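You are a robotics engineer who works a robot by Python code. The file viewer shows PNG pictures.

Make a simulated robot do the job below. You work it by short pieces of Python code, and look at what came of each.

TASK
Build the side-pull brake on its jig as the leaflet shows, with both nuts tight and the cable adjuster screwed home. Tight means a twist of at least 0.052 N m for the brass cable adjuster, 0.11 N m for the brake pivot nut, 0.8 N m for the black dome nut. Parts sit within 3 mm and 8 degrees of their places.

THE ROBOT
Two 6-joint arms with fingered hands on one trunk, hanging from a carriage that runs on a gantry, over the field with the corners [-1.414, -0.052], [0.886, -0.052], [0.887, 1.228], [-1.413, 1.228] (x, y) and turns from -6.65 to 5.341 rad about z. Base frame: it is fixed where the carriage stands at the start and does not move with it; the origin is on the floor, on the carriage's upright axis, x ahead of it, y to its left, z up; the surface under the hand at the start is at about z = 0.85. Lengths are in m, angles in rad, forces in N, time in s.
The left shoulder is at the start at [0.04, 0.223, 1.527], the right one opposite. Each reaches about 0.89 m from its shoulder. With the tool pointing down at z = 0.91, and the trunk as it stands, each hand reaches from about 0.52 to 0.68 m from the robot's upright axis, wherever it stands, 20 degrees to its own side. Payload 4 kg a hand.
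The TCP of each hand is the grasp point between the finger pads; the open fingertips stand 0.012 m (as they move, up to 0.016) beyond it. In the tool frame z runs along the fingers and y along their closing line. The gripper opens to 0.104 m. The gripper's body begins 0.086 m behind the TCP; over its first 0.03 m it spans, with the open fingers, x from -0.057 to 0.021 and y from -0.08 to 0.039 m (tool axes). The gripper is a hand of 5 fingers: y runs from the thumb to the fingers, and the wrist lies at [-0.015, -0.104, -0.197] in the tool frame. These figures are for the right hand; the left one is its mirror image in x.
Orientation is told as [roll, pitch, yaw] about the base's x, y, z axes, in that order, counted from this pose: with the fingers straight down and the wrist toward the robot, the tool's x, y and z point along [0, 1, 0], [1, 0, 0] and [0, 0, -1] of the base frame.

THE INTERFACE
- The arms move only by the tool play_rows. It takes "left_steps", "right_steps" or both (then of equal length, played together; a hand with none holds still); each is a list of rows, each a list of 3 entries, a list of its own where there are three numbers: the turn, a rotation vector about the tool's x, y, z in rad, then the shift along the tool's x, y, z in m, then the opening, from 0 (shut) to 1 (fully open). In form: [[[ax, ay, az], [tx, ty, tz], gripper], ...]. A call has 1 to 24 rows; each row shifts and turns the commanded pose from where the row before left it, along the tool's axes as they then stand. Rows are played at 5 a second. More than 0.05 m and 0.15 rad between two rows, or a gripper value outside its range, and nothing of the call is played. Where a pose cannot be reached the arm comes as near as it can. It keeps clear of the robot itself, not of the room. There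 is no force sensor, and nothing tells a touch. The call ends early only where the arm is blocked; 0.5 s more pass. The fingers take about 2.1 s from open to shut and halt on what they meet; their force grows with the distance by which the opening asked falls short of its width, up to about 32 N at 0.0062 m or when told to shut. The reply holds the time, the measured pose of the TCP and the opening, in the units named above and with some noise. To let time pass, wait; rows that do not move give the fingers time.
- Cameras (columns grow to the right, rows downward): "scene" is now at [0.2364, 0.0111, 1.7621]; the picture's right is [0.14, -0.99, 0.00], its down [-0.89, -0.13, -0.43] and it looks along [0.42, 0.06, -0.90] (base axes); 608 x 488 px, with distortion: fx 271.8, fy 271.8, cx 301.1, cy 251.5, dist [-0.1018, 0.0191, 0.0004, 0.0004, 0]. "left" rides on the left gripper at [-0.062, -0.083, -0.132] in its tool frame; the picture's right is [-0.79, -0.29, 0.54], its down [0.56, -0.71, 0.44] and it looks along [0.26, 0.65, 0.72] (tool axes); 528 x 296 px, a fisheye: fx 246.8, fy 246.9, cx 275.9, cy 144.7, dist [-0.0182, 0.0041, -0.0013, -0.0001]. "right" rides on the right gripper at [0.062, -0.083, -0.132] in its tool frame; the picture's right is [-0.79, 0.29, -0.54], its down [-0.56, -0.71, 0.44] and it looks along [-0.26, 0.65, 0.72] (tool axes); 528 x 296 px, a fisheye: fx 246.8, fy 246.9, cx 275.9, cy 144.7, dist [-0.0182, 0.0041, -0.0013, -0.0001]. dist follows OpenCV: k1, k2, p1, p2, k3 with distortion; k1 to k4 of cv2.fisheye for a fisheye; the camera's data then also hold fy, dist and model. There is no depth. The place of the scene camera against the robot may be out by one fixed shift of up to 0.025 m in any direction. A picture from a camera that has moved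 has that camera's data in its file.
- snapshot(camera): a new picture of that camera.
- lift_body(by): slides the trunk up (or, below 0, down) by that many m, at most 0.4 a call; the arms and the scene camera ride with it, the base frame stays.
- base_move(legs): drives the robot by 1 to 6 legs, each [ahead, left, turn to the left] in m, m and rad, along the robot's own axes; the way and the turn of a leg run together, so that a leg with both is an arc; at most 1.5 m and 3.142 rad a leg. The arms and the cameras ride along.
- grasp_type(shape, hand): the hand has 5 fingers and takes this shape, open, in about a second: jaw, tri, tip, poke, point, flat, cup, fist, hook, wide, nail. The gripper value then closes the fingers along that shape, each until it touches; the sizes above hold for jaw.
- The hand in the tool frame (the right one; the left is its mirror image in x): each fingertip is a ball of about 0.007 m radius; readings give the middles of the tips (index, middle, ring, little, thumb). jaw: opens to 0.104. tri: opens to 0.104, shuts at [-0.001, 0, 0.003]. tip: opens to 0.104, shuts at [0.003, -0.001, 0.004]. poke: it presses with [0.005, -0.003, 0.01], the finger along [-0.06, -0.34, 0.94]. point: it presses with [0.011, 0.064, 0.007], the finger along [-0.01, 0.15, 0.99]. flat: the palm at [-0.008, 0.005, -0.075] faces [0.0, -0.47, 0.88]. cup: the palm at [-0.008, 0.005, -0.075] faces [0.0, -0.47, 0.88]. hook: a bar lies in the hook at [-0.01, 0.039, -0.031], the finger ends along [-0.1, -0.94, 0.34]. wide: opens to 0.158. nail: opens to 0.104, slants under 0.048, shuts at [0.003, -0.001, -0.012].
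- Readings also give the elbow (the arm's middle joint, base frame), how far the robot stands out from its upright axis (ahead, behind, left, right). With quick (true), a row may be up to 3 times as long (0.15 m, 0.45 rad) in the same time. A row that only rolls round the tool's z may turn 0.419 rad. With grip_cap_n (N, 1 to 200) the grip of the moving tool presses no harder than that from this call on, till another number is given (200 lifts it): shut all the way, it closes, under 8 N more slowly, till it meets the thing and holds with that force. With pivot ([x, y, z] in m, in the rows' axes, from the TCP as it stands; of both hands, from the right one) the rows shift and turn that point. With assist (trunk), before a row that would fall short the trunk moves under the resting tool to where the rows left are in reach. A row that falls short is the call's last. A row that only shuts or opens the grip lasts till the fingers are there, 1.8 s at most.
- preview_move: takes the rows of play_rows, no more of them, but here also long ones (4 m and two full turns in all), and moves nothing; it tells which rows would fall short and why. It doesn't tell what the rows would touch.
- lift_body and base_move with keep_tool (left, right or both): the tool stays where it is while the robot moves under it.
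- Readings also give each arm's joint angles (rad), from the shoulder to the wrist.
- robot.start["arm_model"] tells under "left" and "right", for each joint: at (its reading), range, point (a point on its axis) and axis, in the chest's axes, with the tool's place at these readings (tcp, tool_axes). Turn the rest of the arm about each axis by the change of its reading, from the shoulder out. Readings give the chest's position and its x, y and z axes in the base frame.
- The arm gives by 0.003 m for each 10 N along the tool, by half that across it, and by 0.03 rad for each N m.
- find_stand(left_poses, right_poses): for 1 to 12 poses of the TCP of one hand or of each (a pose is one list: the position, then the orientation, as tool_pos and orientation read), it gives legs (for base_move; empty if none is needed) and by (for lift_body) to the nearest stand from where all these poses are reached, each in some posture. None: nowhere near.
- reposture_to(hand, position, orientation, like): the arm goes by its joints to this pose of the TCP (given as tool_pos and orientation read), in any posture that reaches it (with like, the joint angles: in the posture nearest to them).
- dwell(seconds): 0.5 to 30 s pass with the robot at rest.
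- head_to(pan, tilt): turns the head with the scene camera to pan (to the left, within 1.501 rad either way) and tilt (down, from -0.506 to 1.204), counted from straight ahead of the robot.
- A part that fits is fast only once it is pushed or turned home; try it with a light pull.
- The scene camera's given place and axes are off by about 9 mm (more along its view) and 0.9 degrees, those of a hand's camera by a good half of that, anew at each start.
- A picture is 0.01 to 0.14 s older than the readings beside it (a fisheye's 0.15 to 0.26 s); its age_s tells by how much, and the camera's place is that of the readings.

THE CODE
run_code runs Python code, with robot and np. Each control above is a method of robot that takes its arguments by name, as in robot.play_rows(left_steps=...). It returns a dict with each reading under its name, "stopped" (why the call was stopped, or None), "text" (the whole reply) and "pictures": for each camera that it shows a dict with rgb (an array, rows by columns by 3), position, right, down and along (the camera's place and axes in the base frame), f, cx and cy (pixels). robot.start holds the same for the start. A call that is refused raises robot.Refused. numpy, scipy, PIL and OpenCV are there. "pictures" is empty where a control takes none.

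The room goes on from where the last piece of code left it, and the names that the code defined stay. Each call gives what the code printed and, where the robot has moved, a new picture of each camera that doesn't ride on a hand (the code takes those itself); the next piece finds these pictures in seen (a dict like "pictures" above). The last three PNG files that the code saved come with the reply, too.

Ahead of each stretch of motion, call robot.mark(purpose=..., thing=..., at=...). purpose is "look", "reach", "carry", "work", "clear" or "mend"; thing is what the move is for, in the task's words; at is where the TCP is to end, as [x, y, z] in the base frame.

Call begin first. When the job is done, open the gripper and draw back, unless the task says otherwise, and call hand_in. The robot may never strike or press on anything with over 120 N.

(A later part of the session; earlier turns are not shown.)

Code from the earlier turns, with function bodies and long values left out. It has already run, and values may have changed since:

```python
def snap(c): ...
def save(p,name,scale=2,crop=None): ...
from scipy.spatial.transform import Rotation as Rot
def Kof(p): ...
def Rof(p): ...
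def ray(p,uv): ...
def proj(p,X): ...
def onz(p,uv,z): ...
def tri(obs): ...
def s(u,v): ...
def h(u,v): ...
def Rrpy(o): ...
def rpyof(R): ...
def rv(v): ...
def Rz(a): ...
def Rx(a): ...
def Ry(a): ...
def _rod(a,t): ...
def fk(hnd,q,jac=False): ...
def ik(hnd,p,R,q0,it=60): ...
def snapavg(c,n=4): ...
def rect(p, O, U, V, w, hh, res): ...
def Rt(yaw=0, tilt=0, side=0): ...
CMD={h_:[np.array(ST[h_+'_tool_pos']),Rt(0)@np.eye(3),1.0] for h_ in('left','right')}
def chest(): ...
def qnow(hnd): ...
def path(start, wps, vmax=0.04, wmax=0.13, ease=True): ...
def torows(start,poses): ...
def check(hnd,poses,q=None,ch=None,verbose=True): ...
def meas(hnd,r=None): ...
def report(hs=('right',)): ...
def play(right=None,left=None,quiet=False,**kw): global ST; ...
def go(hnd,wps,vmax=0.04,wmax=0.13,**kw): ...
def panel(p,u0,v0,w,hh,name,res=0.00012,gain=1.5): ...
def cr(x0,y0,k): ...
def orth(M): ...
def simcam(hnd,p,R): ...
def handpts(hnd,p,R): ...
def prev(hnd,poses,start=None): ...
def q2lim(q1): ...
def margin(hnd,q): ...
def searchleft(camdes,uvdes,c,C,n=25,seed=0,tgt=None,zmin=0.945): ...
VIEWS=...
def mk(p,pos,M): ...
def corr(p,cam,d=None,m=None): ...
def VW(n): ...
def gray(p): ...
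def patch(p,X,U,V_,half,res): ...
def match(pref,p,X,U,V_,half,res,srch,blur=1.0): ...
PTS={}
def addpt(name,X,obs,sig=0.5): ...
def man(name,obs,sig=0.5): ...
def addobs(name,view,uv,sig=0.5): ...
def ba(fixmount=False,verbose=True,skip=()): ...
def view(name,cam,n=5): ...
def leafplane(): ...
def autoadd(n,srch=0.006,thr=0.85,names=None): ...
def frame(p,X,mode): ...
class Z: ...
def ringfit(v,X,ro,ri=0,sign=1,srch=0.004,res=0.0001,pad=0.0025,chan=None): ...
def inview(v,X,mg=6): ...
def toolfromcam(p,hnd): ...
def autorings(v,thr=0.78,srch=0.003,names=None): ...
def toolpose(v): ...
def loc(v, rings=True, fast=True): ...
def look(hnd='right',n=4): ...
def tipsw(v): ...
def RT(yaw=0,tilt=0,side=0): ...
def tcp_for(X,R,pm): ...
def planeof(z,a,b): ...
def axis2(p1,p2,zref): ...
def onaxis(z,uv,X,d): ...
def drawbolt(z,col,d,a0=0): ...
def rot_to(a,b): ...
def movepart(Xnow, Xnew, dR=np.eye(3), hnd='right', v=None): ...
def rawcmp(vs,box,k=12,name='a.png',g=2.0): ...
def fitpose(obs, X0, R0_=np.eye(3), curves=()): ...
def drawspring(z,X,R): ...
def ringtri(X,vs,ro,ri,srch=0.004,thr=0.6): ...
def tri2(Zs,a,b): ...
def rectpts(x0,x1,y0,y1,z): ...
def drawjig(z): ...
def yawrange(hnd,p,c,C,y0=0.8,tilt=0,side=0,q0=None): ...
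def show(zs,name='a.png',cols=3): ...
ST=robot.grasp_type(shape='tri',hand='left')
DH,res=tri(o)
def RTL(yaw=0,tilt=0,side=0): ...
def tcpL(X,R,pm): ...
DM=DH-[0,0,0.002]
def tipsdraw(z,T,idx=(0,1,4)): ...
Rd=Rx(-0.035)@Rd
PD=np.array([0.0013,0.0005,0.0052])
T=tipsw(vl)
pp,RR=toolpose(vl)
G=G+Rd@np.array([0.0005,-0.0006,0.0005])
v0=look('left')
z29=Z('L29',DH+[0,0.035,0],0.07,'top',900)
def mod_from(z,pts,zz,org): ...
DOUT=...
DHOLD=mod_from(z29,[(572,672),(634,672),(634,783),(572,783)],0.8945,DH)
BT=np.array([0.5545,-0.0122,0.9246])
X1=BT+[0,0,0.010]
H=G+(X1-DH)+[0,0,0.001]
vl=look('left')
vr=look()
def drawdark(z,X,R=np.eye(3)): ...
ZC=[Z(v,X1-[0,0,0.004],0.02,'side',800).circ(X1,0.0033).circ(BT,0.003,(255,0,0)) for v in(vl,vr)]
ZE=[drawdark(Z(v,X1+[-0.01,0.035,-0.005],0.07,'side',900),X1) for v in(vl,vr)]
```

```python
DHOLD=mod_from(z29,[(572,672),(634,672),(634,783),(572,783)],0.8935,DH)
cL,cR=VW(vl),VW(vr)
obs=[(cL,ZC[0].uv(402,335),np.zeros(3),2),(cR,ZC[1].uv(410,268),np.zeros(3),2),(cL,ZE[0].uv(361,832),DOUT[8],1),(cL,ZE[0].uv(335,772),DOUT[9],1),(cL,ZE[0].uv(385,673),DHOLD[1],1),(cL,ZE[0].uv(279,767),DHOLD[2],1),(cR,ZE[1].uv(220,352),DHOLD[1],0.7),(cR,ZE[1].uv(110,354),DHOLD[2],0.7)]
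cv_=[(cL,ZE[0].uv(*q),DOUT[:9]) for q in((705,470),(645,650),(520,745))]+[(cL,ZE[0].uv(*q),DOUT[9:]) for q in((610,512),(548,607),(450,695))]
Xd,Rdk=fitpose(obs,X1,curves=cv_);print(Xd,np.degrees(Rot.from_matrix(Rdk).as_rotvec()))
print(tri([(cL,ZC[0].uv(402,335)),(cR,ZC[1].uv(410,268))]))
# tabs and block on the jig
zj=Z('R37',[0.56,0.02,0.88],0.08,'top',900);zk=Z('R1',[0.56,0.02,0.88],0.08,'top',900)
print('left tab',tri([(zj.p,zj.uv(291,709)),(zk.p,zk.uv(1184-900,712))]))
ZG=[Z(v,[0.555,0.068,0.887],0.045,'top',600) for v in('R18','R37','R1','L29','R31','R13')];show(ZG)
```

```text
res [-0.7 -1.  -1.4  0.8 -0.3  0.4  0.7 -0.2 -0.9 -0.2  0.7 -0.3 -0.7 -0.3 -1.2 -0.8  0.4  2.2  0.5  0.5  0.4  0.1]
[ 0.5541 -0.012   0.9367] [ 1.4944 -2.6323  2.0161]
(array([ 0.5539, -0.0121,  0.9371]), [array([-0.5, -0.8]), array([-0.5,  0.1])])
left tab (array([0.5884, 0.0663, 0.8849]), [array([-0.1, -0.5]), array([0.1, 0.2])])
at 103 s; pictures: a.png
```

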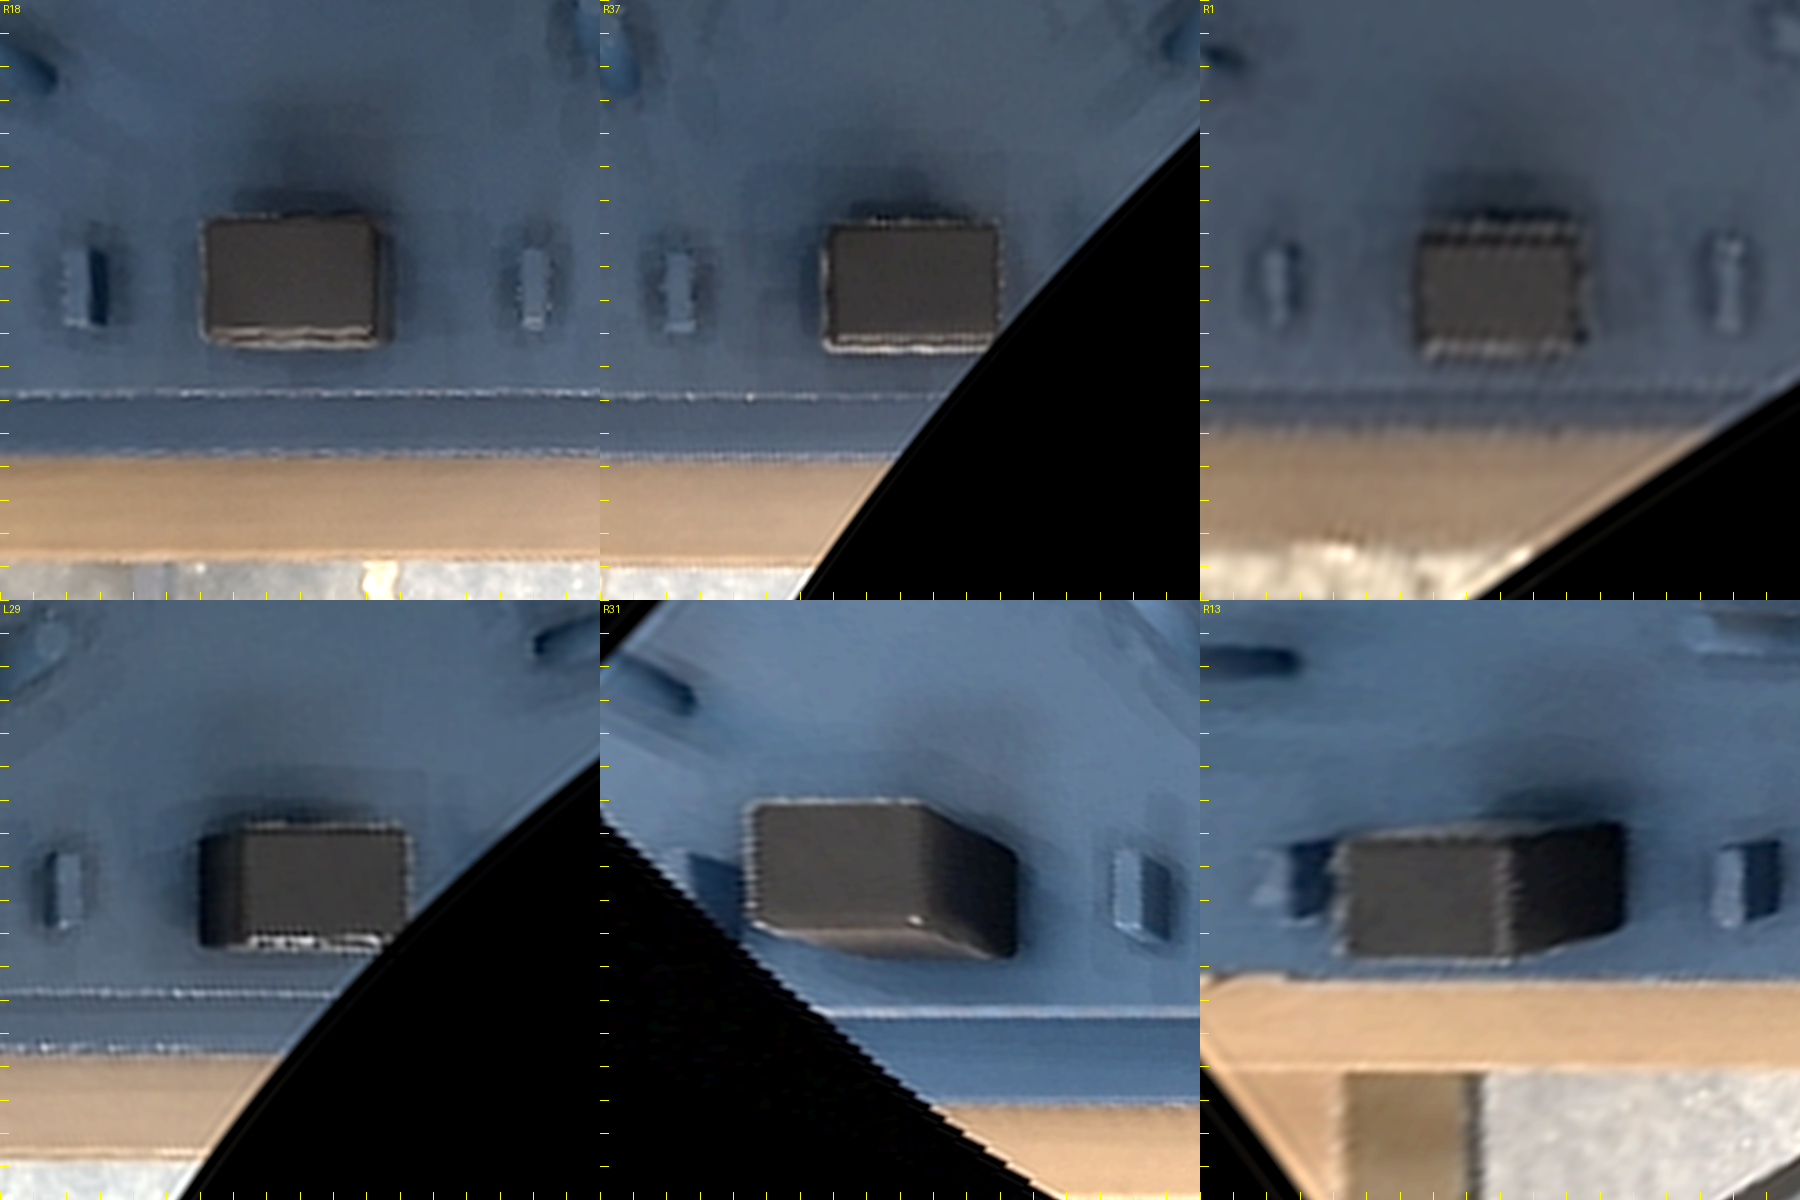

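```python
dR=Rz(np.radians(-0.3))@Rdk.T
Xd=np.array([0.554,-0.012,0.9369])
p1,R1_=movepart(Xd,[0.5545,-0.0122,0.932],dR,hnd='left',v=vl)
go('left',[(p1,R1_,None),(p1-[0,0,0.002],R1_,None),(p1-[0,0,0.012],R1_,None,0.0034)])
print(ST['left_fingertips'])
vl=look('left');vr=look()
X1=np.array([0.5545,-0.0122,0.920])
ZE=[drawdark(Z(v,X1+[-0.01,0.035,-0.005],0.07,'side',900),X1).circ(BT,0.003,(255,0,0)) for v in(vl,vr)];show(ZE,'b.png')
```

```text
NOTE ["left joints allow a turn about the tool's z of: [2.967, -0.873]"]
left t 104.8 cmd [ 0.5552 -0.0124  0.9215] meas-cmd mm [-1.4  0.2  0.8] rot mrad [5. 2. 3.] w 0.0151 chest z 1.447 stopped None
[[-0.0063, 0.0144, 0.0039], [0.0103, 0.0142, 0.0043], [0.0272, -0.0036, -0.0649], [0.0428, -0.0072, -0.0707], [0.0002, -0.0145, 0.0022]]
L35 leaf 33 ['scr_br'] delta [-3.4  0.  -1.5 -0.9 -1.2  1. ] tool-cmd [-1.6  0.7  1. ] [1.9 2.5 3.1]
R43 leaf 55 ['washerB', 'scr_br', 'scr_fr'] delta [-1.3 -0.3 -1.5 -2.1  1.  -0.1] tool-cmd [-2.7  2.6 -1.1] [-0.3  3.9 -6.5]
at 105 s; pictures: scene, b.png
```

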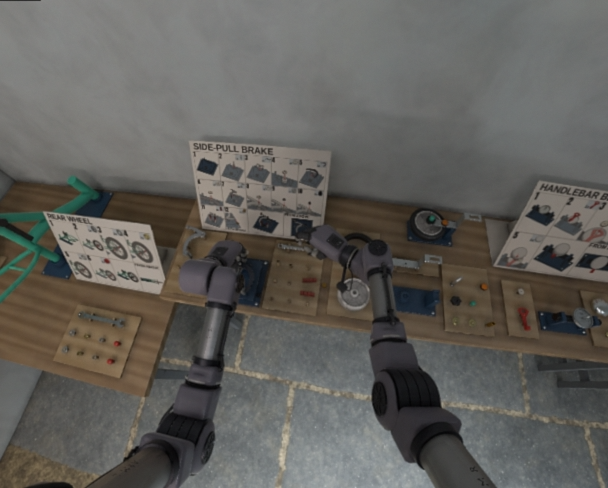

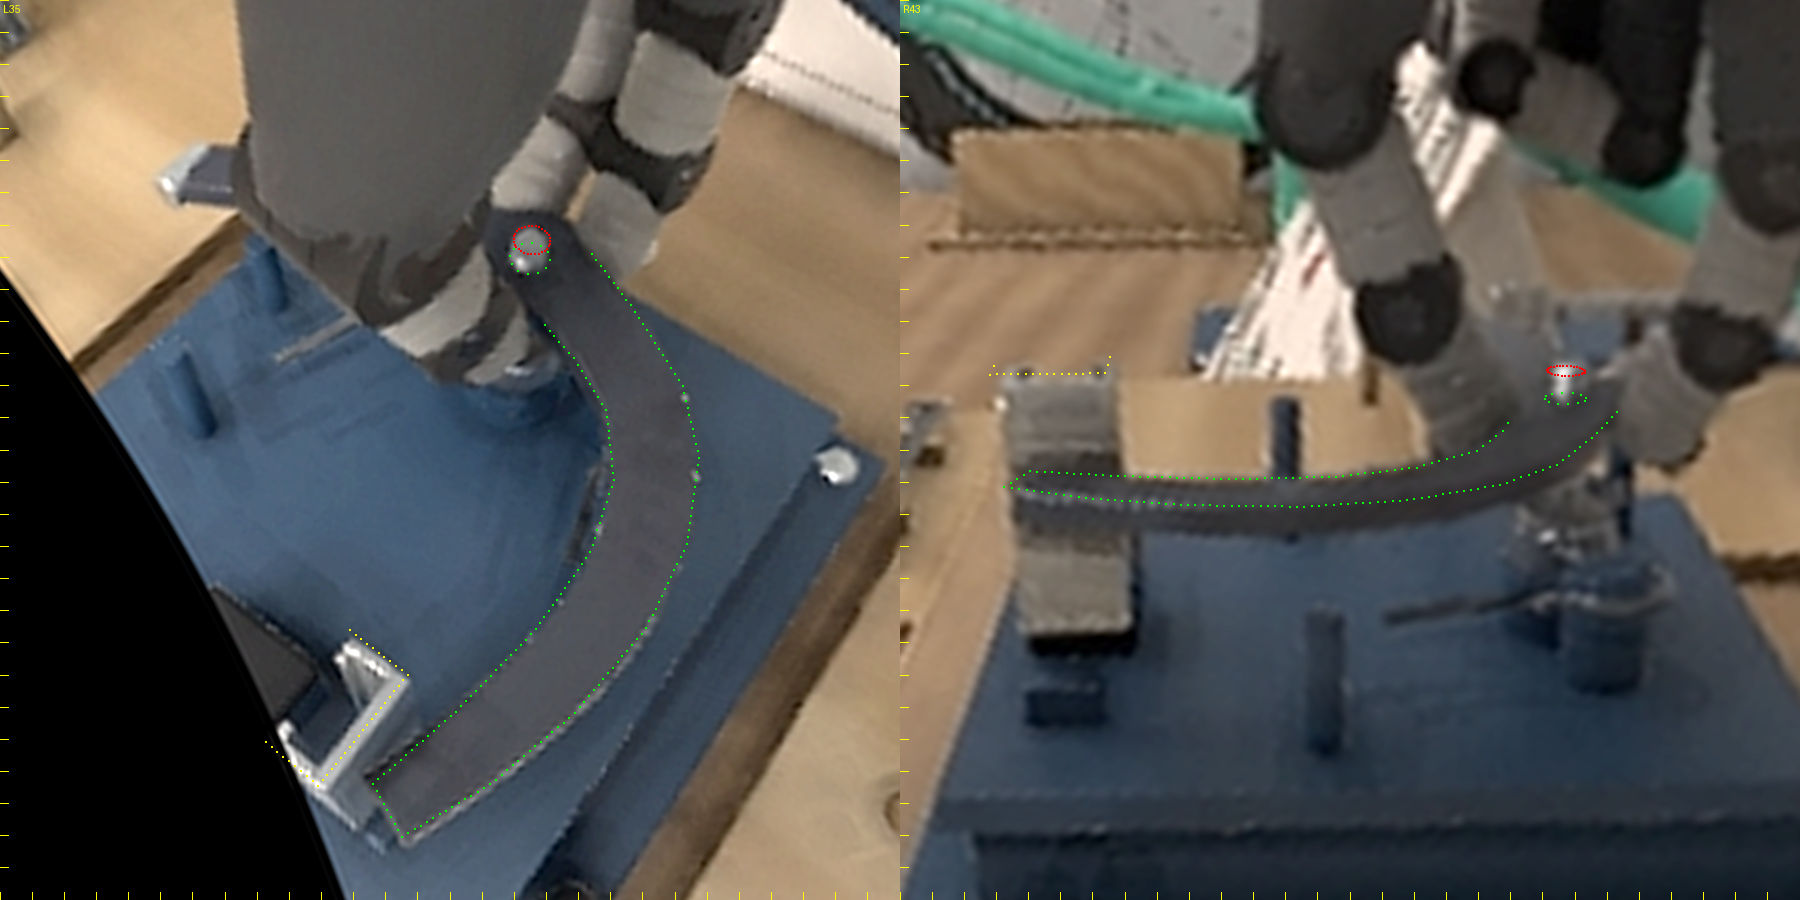

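```python
p2=CMD['left'][0]-[0,0,0.0148]
go('left',[(p2+[0,0,0.004],None,None,0.0055),(p2,None,None,0.002)])
v0=look('left')
robot.mark(purpose='clear',thing='dark brake arm',at=(p2+[0,0,0.04]).round(4).tolist())
go('left',[(p2,None,0.23),(p2+[0,0,0.012],None,0.23,0.006),(p2+[0,0,0.04],None,0.23,0.015)])
vl=look('left');vr=look()
X1=np.array([0.5545,-0.0122,0.904])
ZE=[drawdark(Z(v,X1+[-0.005,0.035,-0.005],0.07,'side',900),X1).circ(BT,0.003,(255,0,0)) for v in(vl,vr)];show(ZE,'b.png')
```

```text
NOTE ["left joints allow a turn about the tool's z of: [2.967, -0.873]"]
left t 105.9 cmd [ 0.5552 -0.0124  0.9067] meas-cmd mm [ 1.  -0.4  0.5] rot mrad [5. 2. 3.] w 0.0149 chest z 1.447 stopped None
L36 leaf 30 ['scr_br'] delta [-3.3  0.2 -2.4 -1.4 -0.4  1.2] tool-cmd [-1.4  0.8  1.2] [3.  3.  2.1]
NOTE ["left joints allow a turn about the tool's z of: [2.269, -0.698]"]
left t 108.2 cmd [ 0.5552 -0.0124  0.9467] meas-cmd mm [-1.1  1.   1.1] rot mrad [5. 2. 3.] w 0.022 chest z 1.447 stopped None
L37 leaf 39 ['washerB', 'scr_br'] delta [-2.4  0.7 -1.2 -1.3  0.   0.7] tool-cmd [-1.8  0.3 -0. ] [2.9 3.5 2.8]
R44 leaf 55 ['washerB', 'scr_br', 'scr_fr'] delta [-1.4 -0.4 -1.6 -2.   0.9 -0. ] tool-cmd [-2.6  2.6 -1.1] [-0.3  3.6 -6.4]
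at 108 s; pictures: scene, b.png
```

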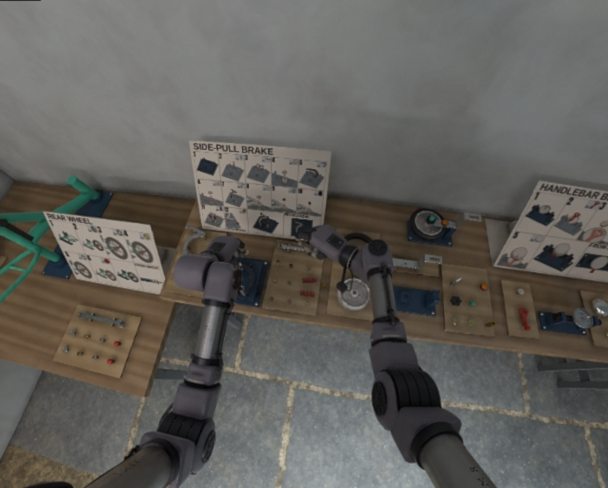

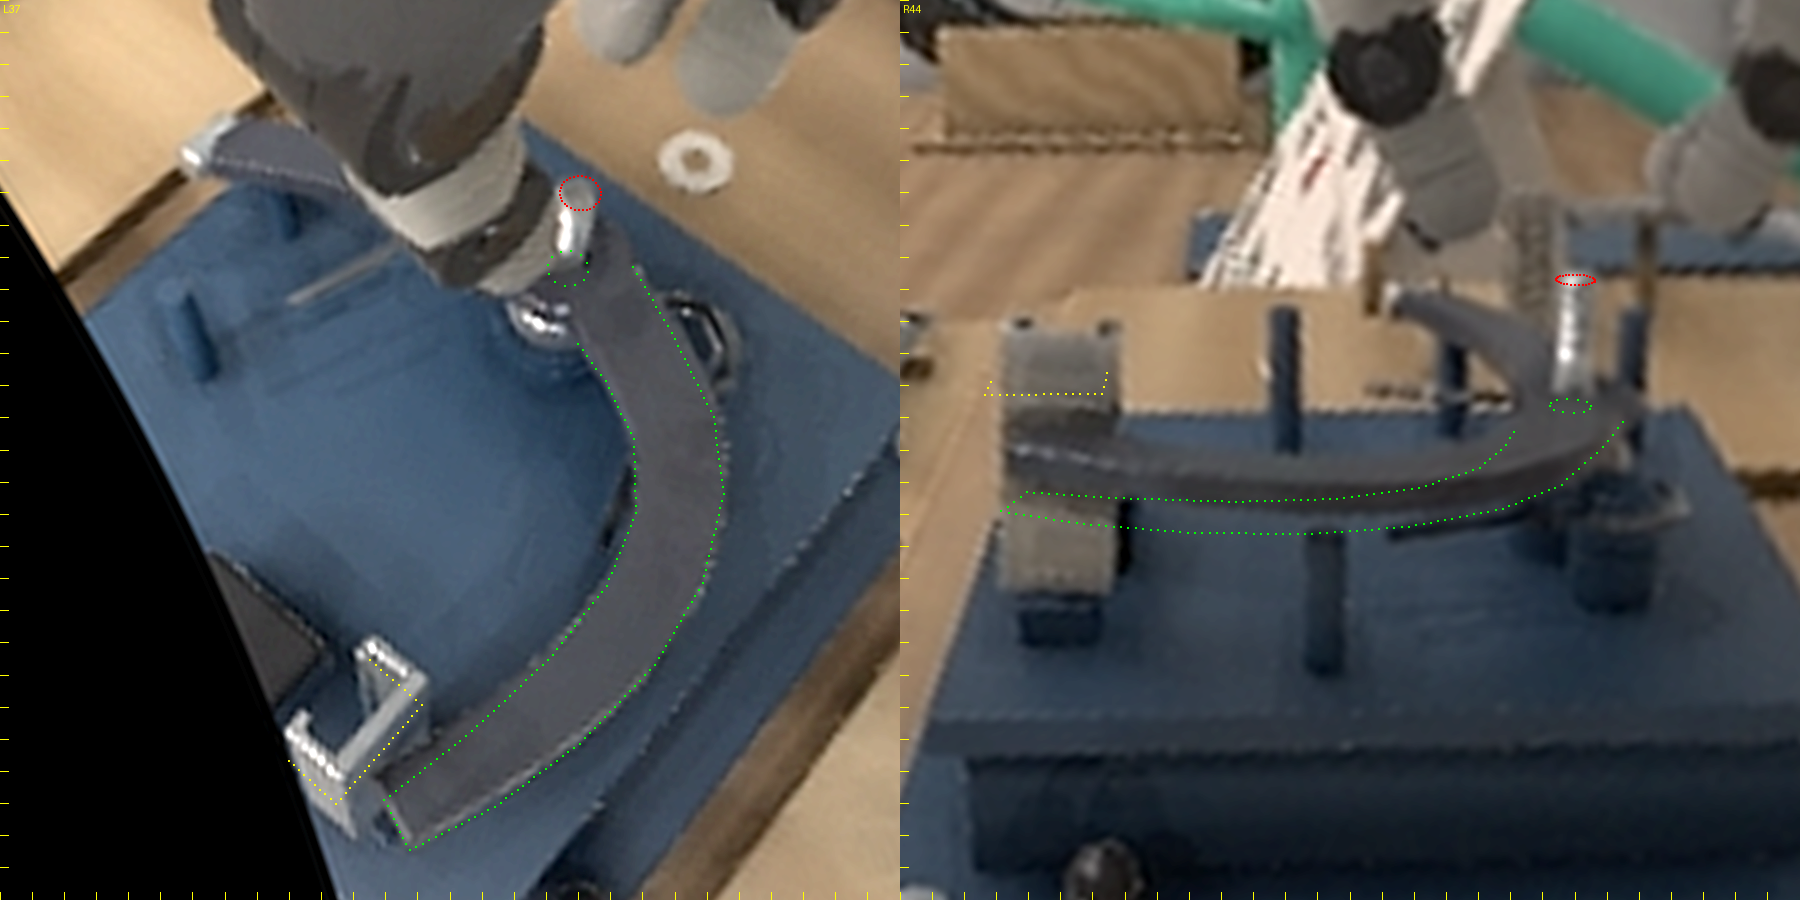

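```python
cL,cR=VW(vl),VW(vr)
obs=[(cL,ZE[0].uv(568,266),np.zeros(3),1),(cR,ZE[1].uv(670,394),np.zeros(3),1),(cL,ZE[0].uv(413,841),DOUT[8],1),(cL,ZE[0].uv(381,781),DOUT[9],1),(cL,ZE[0].uv(426,681),DHOLD[1],1),(cL,ZE[0].uv(339,781),DHOLD[2],1),(cR,ZE[1].uv(218,333),DHOLD[1],0.7),(cR,ZE[1].uv(104,336),DHOLD[2],0.7),(cR,ZE[1].uv(110,449),DOUT[8],0.7)]
cv_=[(cL,ZE[0].uv(*q),DOUT[:9]) for q in((728,475),(660,660),(540,772))]+[(cL,ZE[0].uv(*q),DOUT[9:]) for q in((634,470),(578,617),(470,715))]
Xd,Rdk=fitpose(obs,X1,curves=cv_);print(Xd,np.degrees(Rot.from_matrix(Rdk).as_rotvec()))
HB_=DHOLD-[0,0,0.037];print(Xd+HB_@Rdk.T)
TAB=np.array([0.5197,0.0663,0.886])
zs=[Z(v,TAB+[0.005,0,0.008],0.025,'side',600).line(rectpts(0.5178,0.5217,0.0603,0.0723,0.886),(255,0,0)) for v in(vl,vr,'L35','R43','R42','L34')]
for z in zs[:2]:z.line(Xd+DHOLD@Rdk.T,(255,255,0)).line(Xd+HB_@Rdk.T,(255,255,0))
show(zs)
```

```text
res [-0.5 -0.2 -0.   0.6 -0.6  0.4  1.3 -0.1  0.1 -0.6 -0.1  0.1 -0.7  0.4 -0.6 -0.8 -0.7 -0.3  0.3  0.7  1.2  0.9  0.3  0.9]
[ 0.5547 -0.0123  0.9052] [5.1648 0.5338 0.1359]
[[0.5326 0.0599 0.8884]
 [0.5235 0.0599 0.8885]
 [0.5235 0.0759 0.89  ]
 [0.5325 0.076  0.8899]]
at 108 s; pictures: a.png
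```

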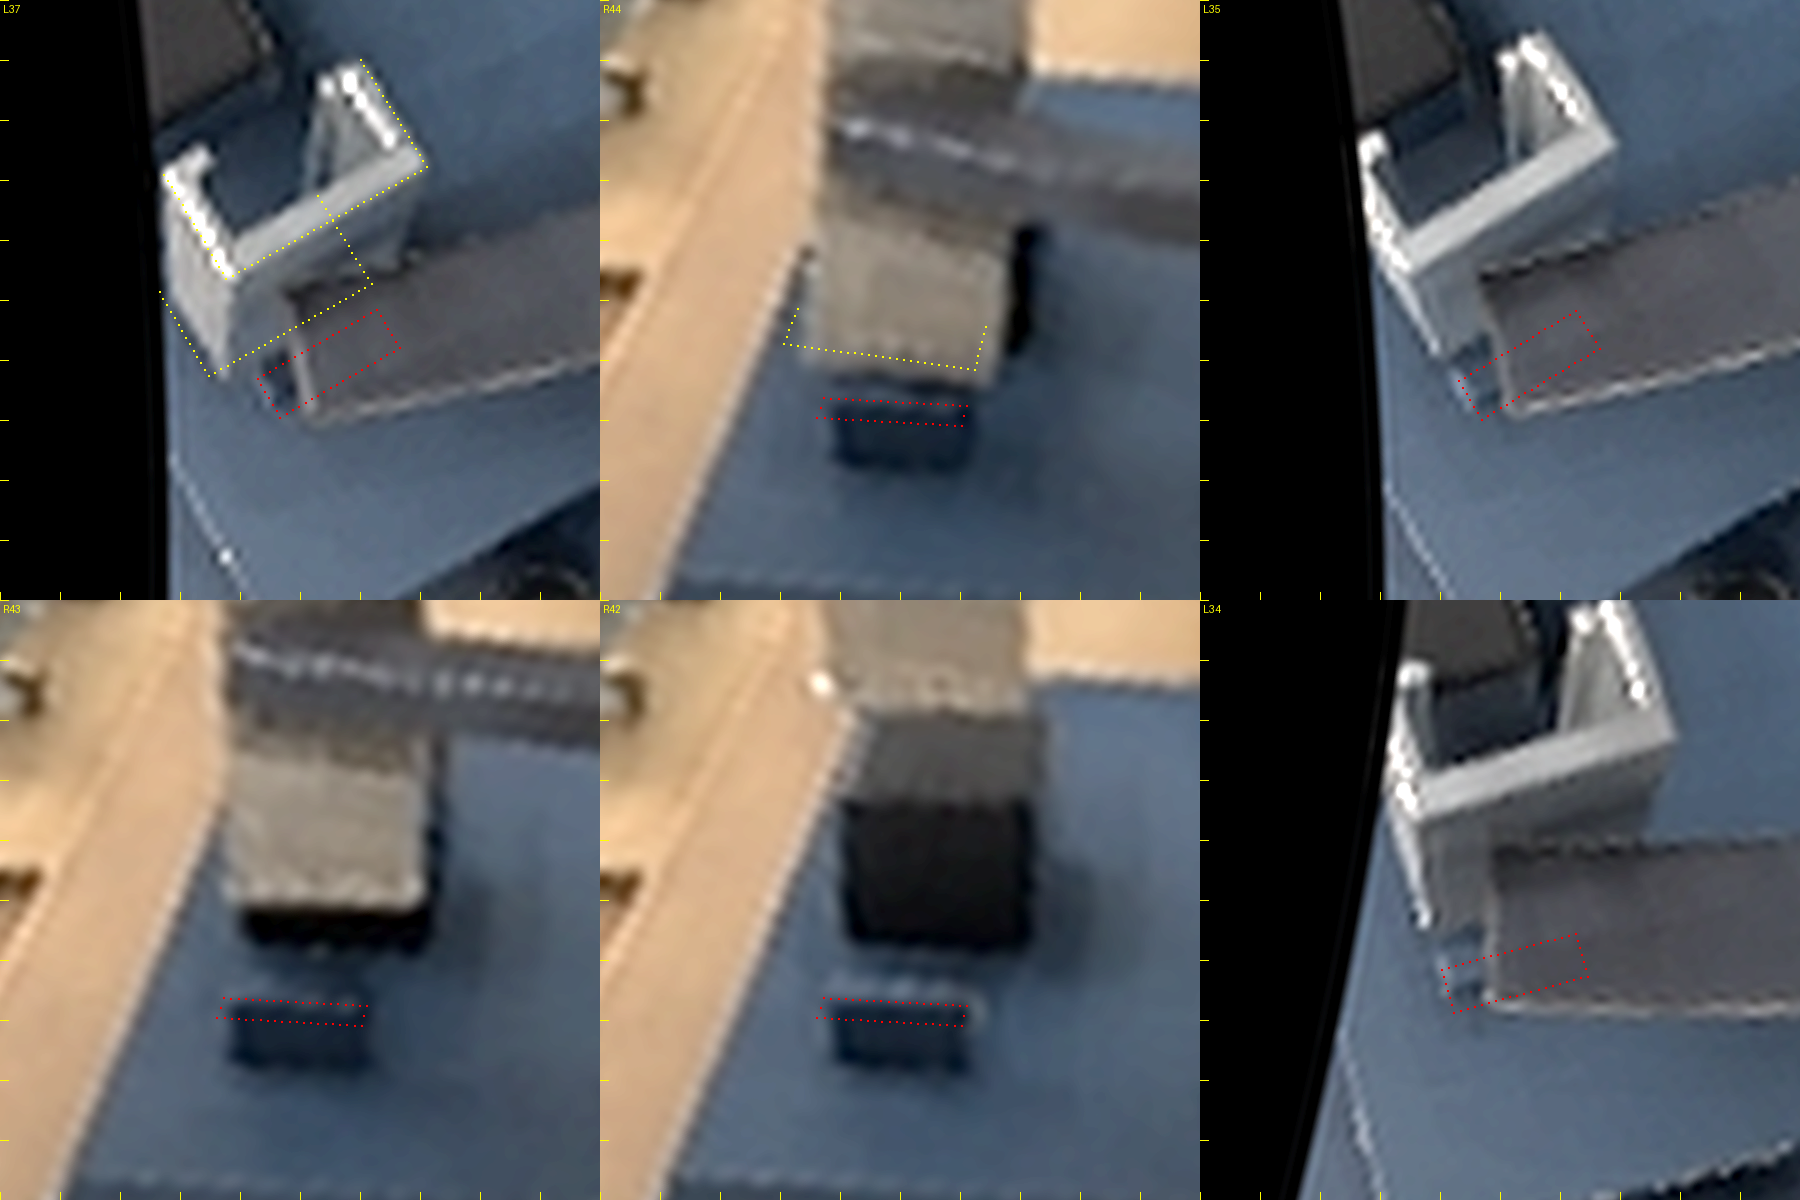

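```python
E=Xd+DOUT[6]@Rdk.T;print(E)
BL=np.array([-0.0015,0.0007,0.0005])
Rn=RTL(np.radians(0));MT=np.array([0.0099,0.0185,0.0055])
C0=E+[-0.007,0.0008,-0.002]
A=tcpL(C0+[-0.004,0,0],Rn,MT);B=tcpL(C0+[0.0013,0,0],Rn,MT)
robot.mark(purpose='mend',thing='dark brake arm',at=B.round(4).tolist())
go('left',[(A+[0,0,0.03],Rn,None,0.04),(A,Rn,None,0.012),(B,Rn,None,0.0018)])
vl=look('left');vr=look();T=tipsw(vl)
ZE=[drawdark(Z(v,X1+[-0.025,0.055,-0.005],0.05,'side',800),X1).ball(T[1],0.007) for v in(vl,vr)];show(ZE,'b.png')
```

```text
[0.5061 0.0457 0.9109]
NOTE ["left hand out of reach, approached as far as the arm can: row 3 (row 3: the arm would meet the robot's body; short by 0.03 m and 0.017 rad)", "left joints allow a turn about the tool's z of: [1.92, 0.0]"]
STOPPED None
left t 109.2 cmd [0.492  0.0643 0.9138] meas-cmd mm [ 14.  -22.3  32.7] rot mrad [-10.  15.   8.] w 0.022 chest z 1.447 stopped None
L38 leaf 40 ['scr_br'] delta [-1.9  1.4 -2.4 -1.4 -0.3  0.3] tool-cmd [ 12.9 -21.9  32.6] [-11.7  18.1   7.2]
R45 leaf 55 ['washerB', 'scr_br', 'scr_fr'] delta [-1.3 -0.4 -1.8 -2.1  0.8 -0.1] tool-cmd [-2.6  2.4 -1.1] [-0.4  3.8 -6.6]
at 109 s; pictures: scene, b.png
```

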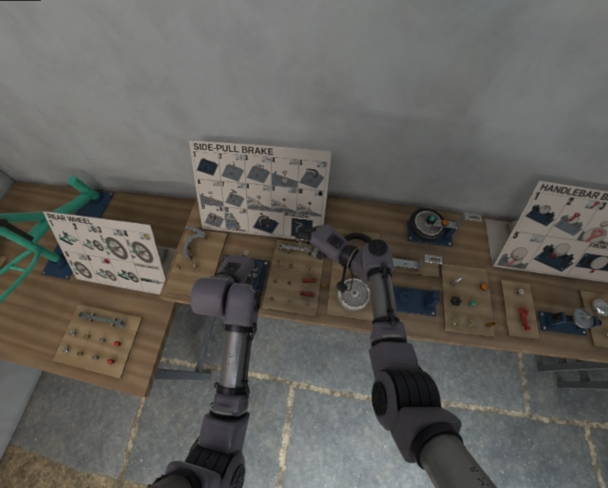

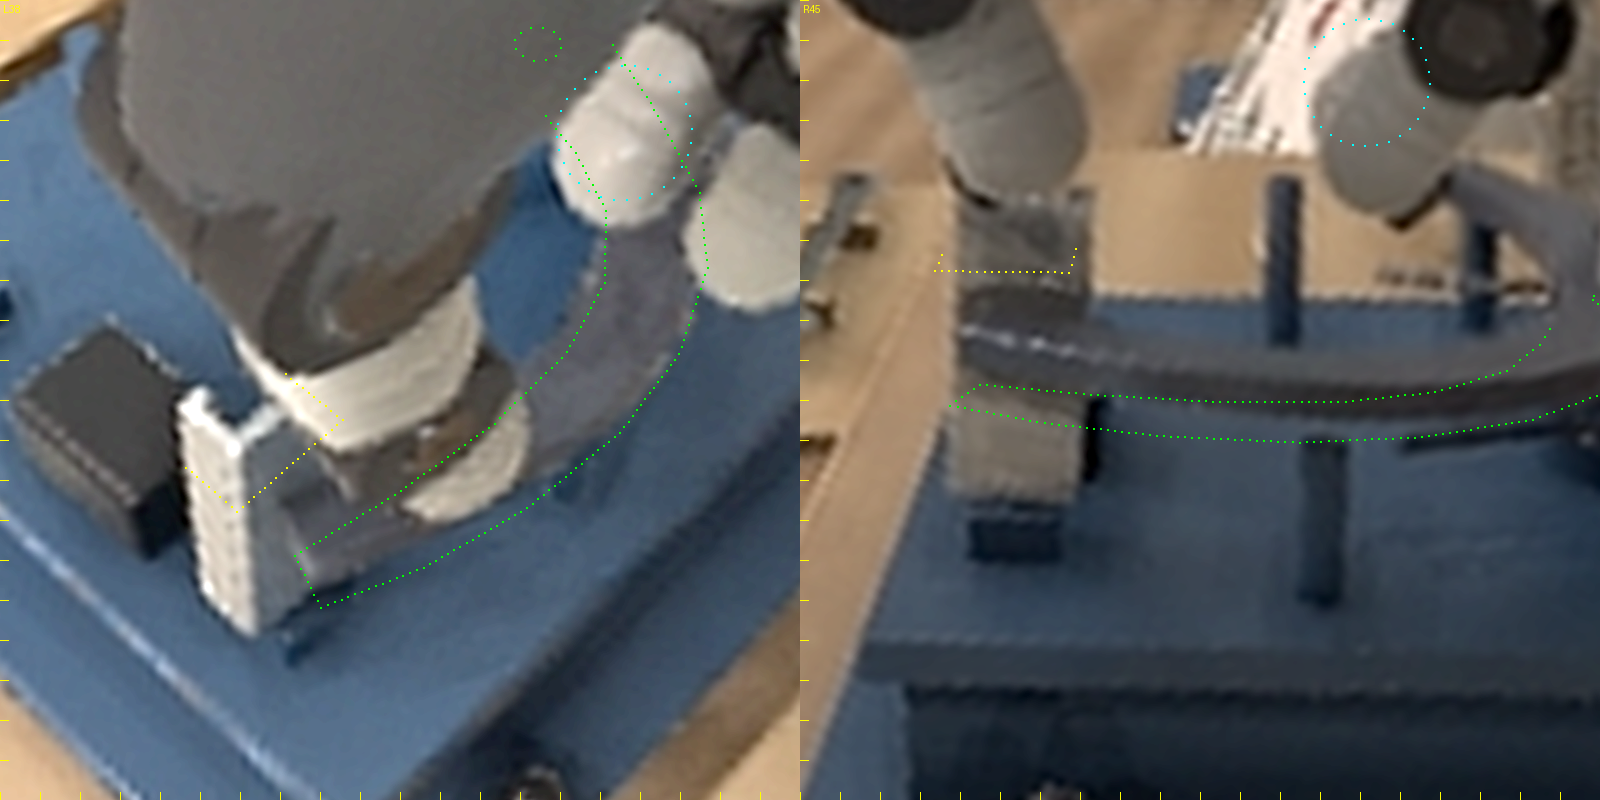

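```python
def go(hnd,wps,vmax=0.04,wmax=0.13,**kw):
    poses=path(CMD[hnd],wps,vmax,wmax);w=check(hnd,poses,verbose=False)
    if w[0]>0.002 or w[1]<0.04:
        t=prev(hnd,poses[:24])
        if not t.startswith('every') or (len(poses)>24 and w[0]>0.002): raise RuntimeError('unreachable %s %s'%(w,t))
    return play(**{hnd:poses},**kw)
r=robot.preview_move(left_steps=[[[0,0,0],[0,0,0],0.23]]);print(r['text'])
pp,RR=toolpose(vl);print(pp+np.array(ST['left_fingertips'])@RR.T)
CMD['left']=[pp-BL,rv([-0.004,-0.003,-0.002])@RR,0.23]
for yaw in(-98,-80,-60):
    Rn=RTL(np.radians(yaw));A=tcpL([0.4945,0.050,0.9085],Rn,[-0.007,0.0185,0.0055])
    po=path(CMD['left'],[(A+[0,0,0.03],Rn,None,0.04),(A,Rn,None,0.012)],wmax=0.145);check('left',po);print(yaw,A,prev('left',po))
```

```text
every row is in reach
left fingertips at the last pose, as now bent (base frame): [[0.499, 0.023, 0.942], [0.516, 0.024, 0.942], [0.533, 0.05, 1.0], [0.549, 0.054, 1.007], [0.506, 0.062, 0.942]]
[[0.4977 0.024  0.9425]
 [0.5151 0.0237 0.9432]
 [0.5318 0.0505 1.0008]
 [0.548  0.0538 1.0078]
 [0.505  0.0623 0.9431]]
check left n 15 err 0.0000 margin 0.04 jump 0.14 q [ 0.32  0.11  1.41  0.76 -1.79 -1.61]
-98 [0.5133 0.0398 0.9136] every row is in reach
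check left n 13 err 0.0000 margin 0.04 jump 0.14 q [ 0.19  0.14  1.57  0.77 -1.62 -1.32]
-80 [0.5154 0.0456 0.9136] every row is in reach
check left n 11 err 0.0000 margin 0.04 jump 0.13 q [ 0.06  0.13  1.72  0.68 -1.43 -1.01]
-60 [0.5155 0.0525 0.9136] every row is in reach
at 109 s; pictures: scene
```

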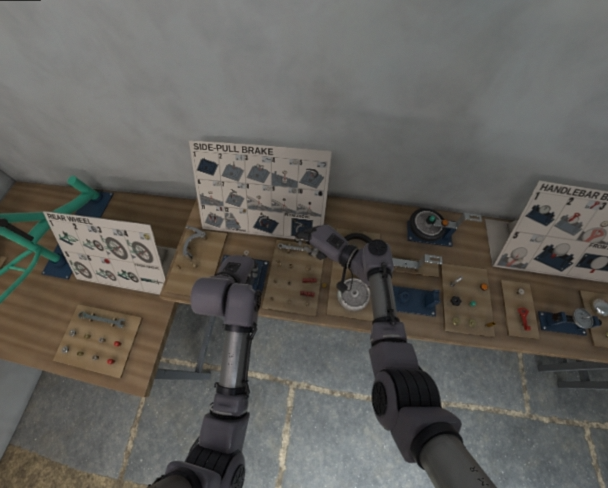

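```python
vl=look('left');vr=look('right')
X1=np.array([0.5545,-0.0122,0.904])
zs=[drawdark(Z(v,[0.525,0.04,0.905],0.06,'side',900),X1) for v in (vr,vl)]
show(zs,'a.png',2)
save(VIEWS[vl][1],'b.png',2);save(VIEWS[vr][1],'c.png',2)
Rn=RTL(np.radians(-98)); A=tcpL([0.4945,0.050,0.9085],Rn,[-0.007,0.0185,0.0055])
poses=path(CMD['left'],[(A+[0,0,0.03],Rn,None),(A,None,None,0.015)],wmax=0.145)
print(len(poses),A,prev('left',poses));check('left',poses)
```

```text
L39 leaf 40 ['scr_br'] delta [-1.9  1.4 -2.4 -1.4 -0.3  0.3] tool-cmd [-1.5  0.7  0.5] [4. 3. 2.]
R46 leaf 54 ['scr_br', 'scr_fr'] delta [-1.2 -0.4 -1.7 -1.9  0.7 -0.1] tool-cmd [-2.4  2.3 -1.1] [-0.3  3.7 -6.6]
14 [0.5133 0.0398 0.9136] every row is in reach
check left n 14 err 0.0000 margin 0.04 jump 0.14 q [ 0.32  0.11  1.41  0.76 -1.79 -1.61]
at 109 s; pictures: scene, a.png, b.png, c.png
```

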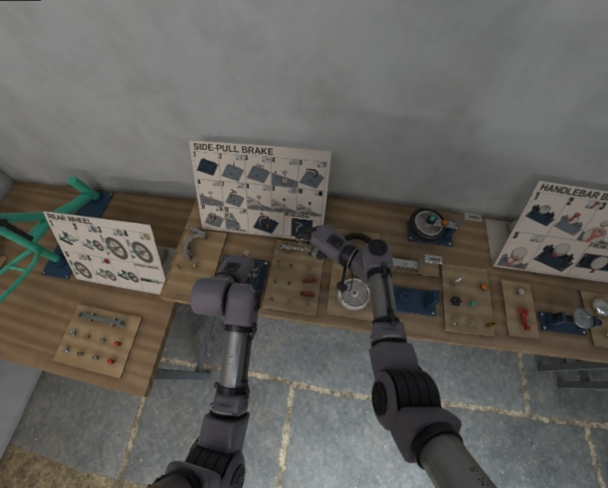

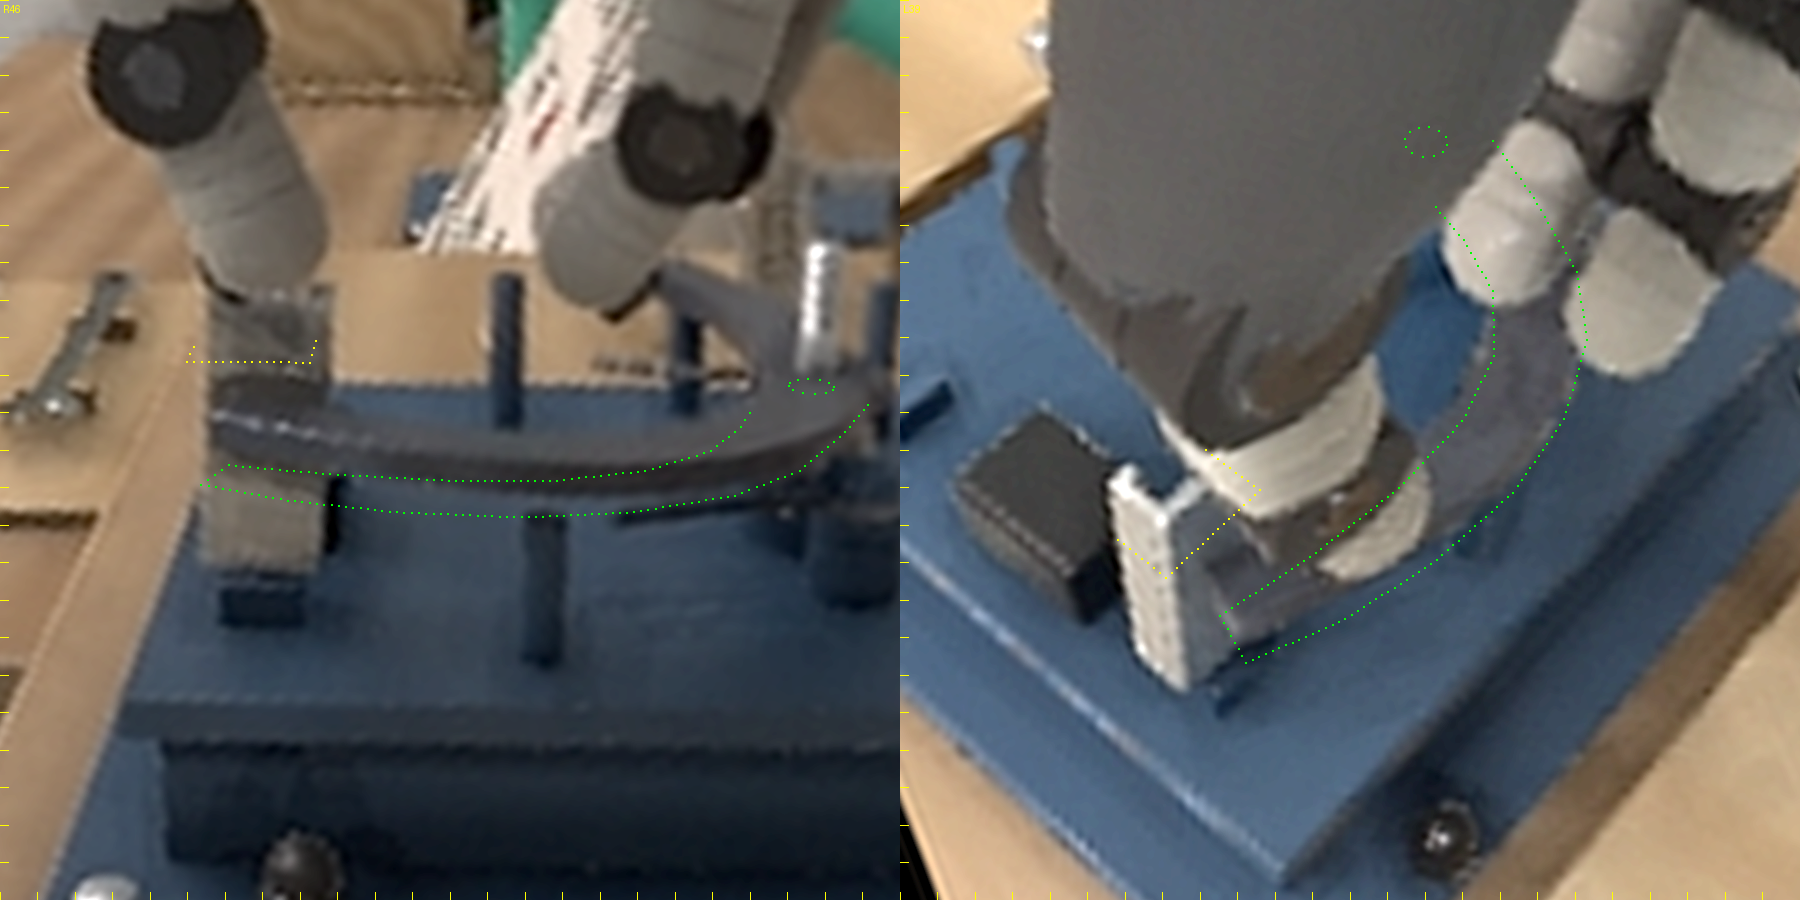

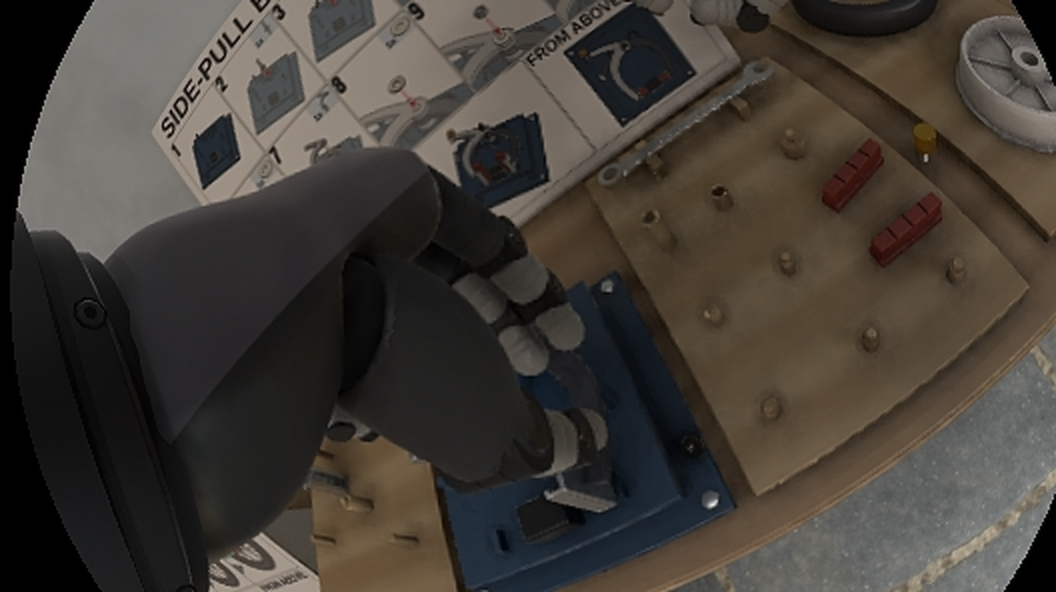

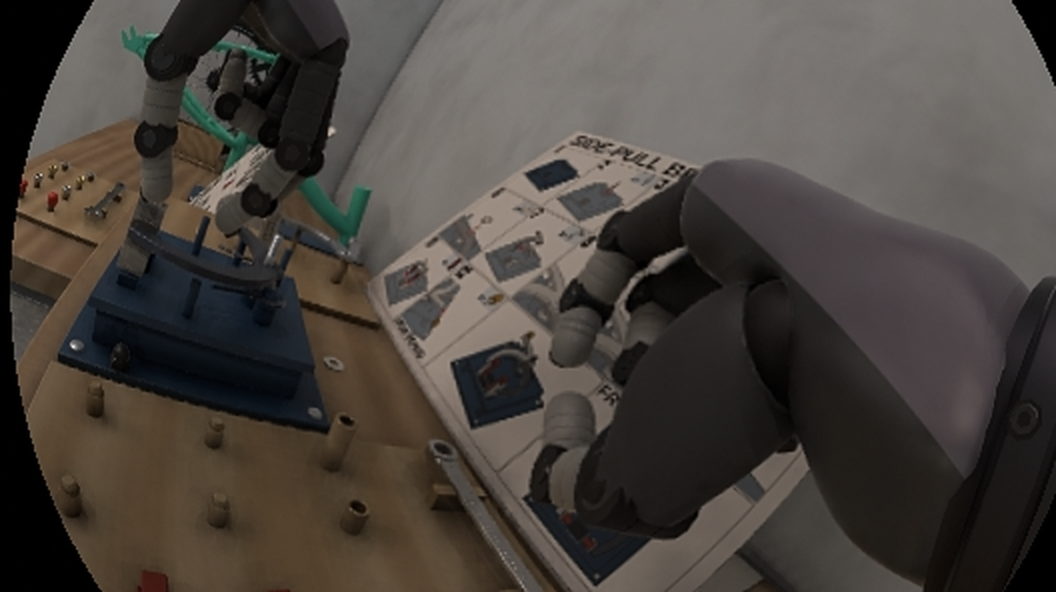

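```python
robot.mark(purpose='mend',thing='dark arm',at=A.tolist())
go('left',[(A+[0,0,0.033],Rn,None),(A,None,None,0.012)],wmax=0.145)
vl=look('left');vr=look('right')
T=tipsw(vl);print(T[[0,1,4]])
zs=[tipsdraw(drawdark(Z(v,[0.515,0.045,0.905],0.05,'side',900),X1),T) for v in (vr,vl)]
show(zs,'a.png',2)
```

```text
NOTE ["left joints allow a turn about the tool's z of: [0.524, -1.745]"]
left t 112.6 cmd [0.5133 0.0398 0.9136] meas-cmd mm [0.1 2.  0.3] rot mrad [ 5.  8. -3.] w 0.022 chest z 1.447 stopped None
L40 leaf 0 [] delta [0. 0. 0. 0. 0. 0.] tool-cmd [ 2.4  1.2 -1.4] [ 7.2  4.5 -0.6]
R47 leaf 55 ['washerB', 'scr_br', 'scr_fr', 'ring'] delta [-1.1 -0.2 -1.8 -2.2  1.2 -0.3] tool-cmd [-2.6  2.8 -1.3] [-0.2  3.8 -6.8]
[[0.4986 0.0507 0.908 ]
 [0.4958 0.0336 0.9088]
 [0.5354 0.0379 0.909 ]]
at 113 s; pictures: scene, a.png
```

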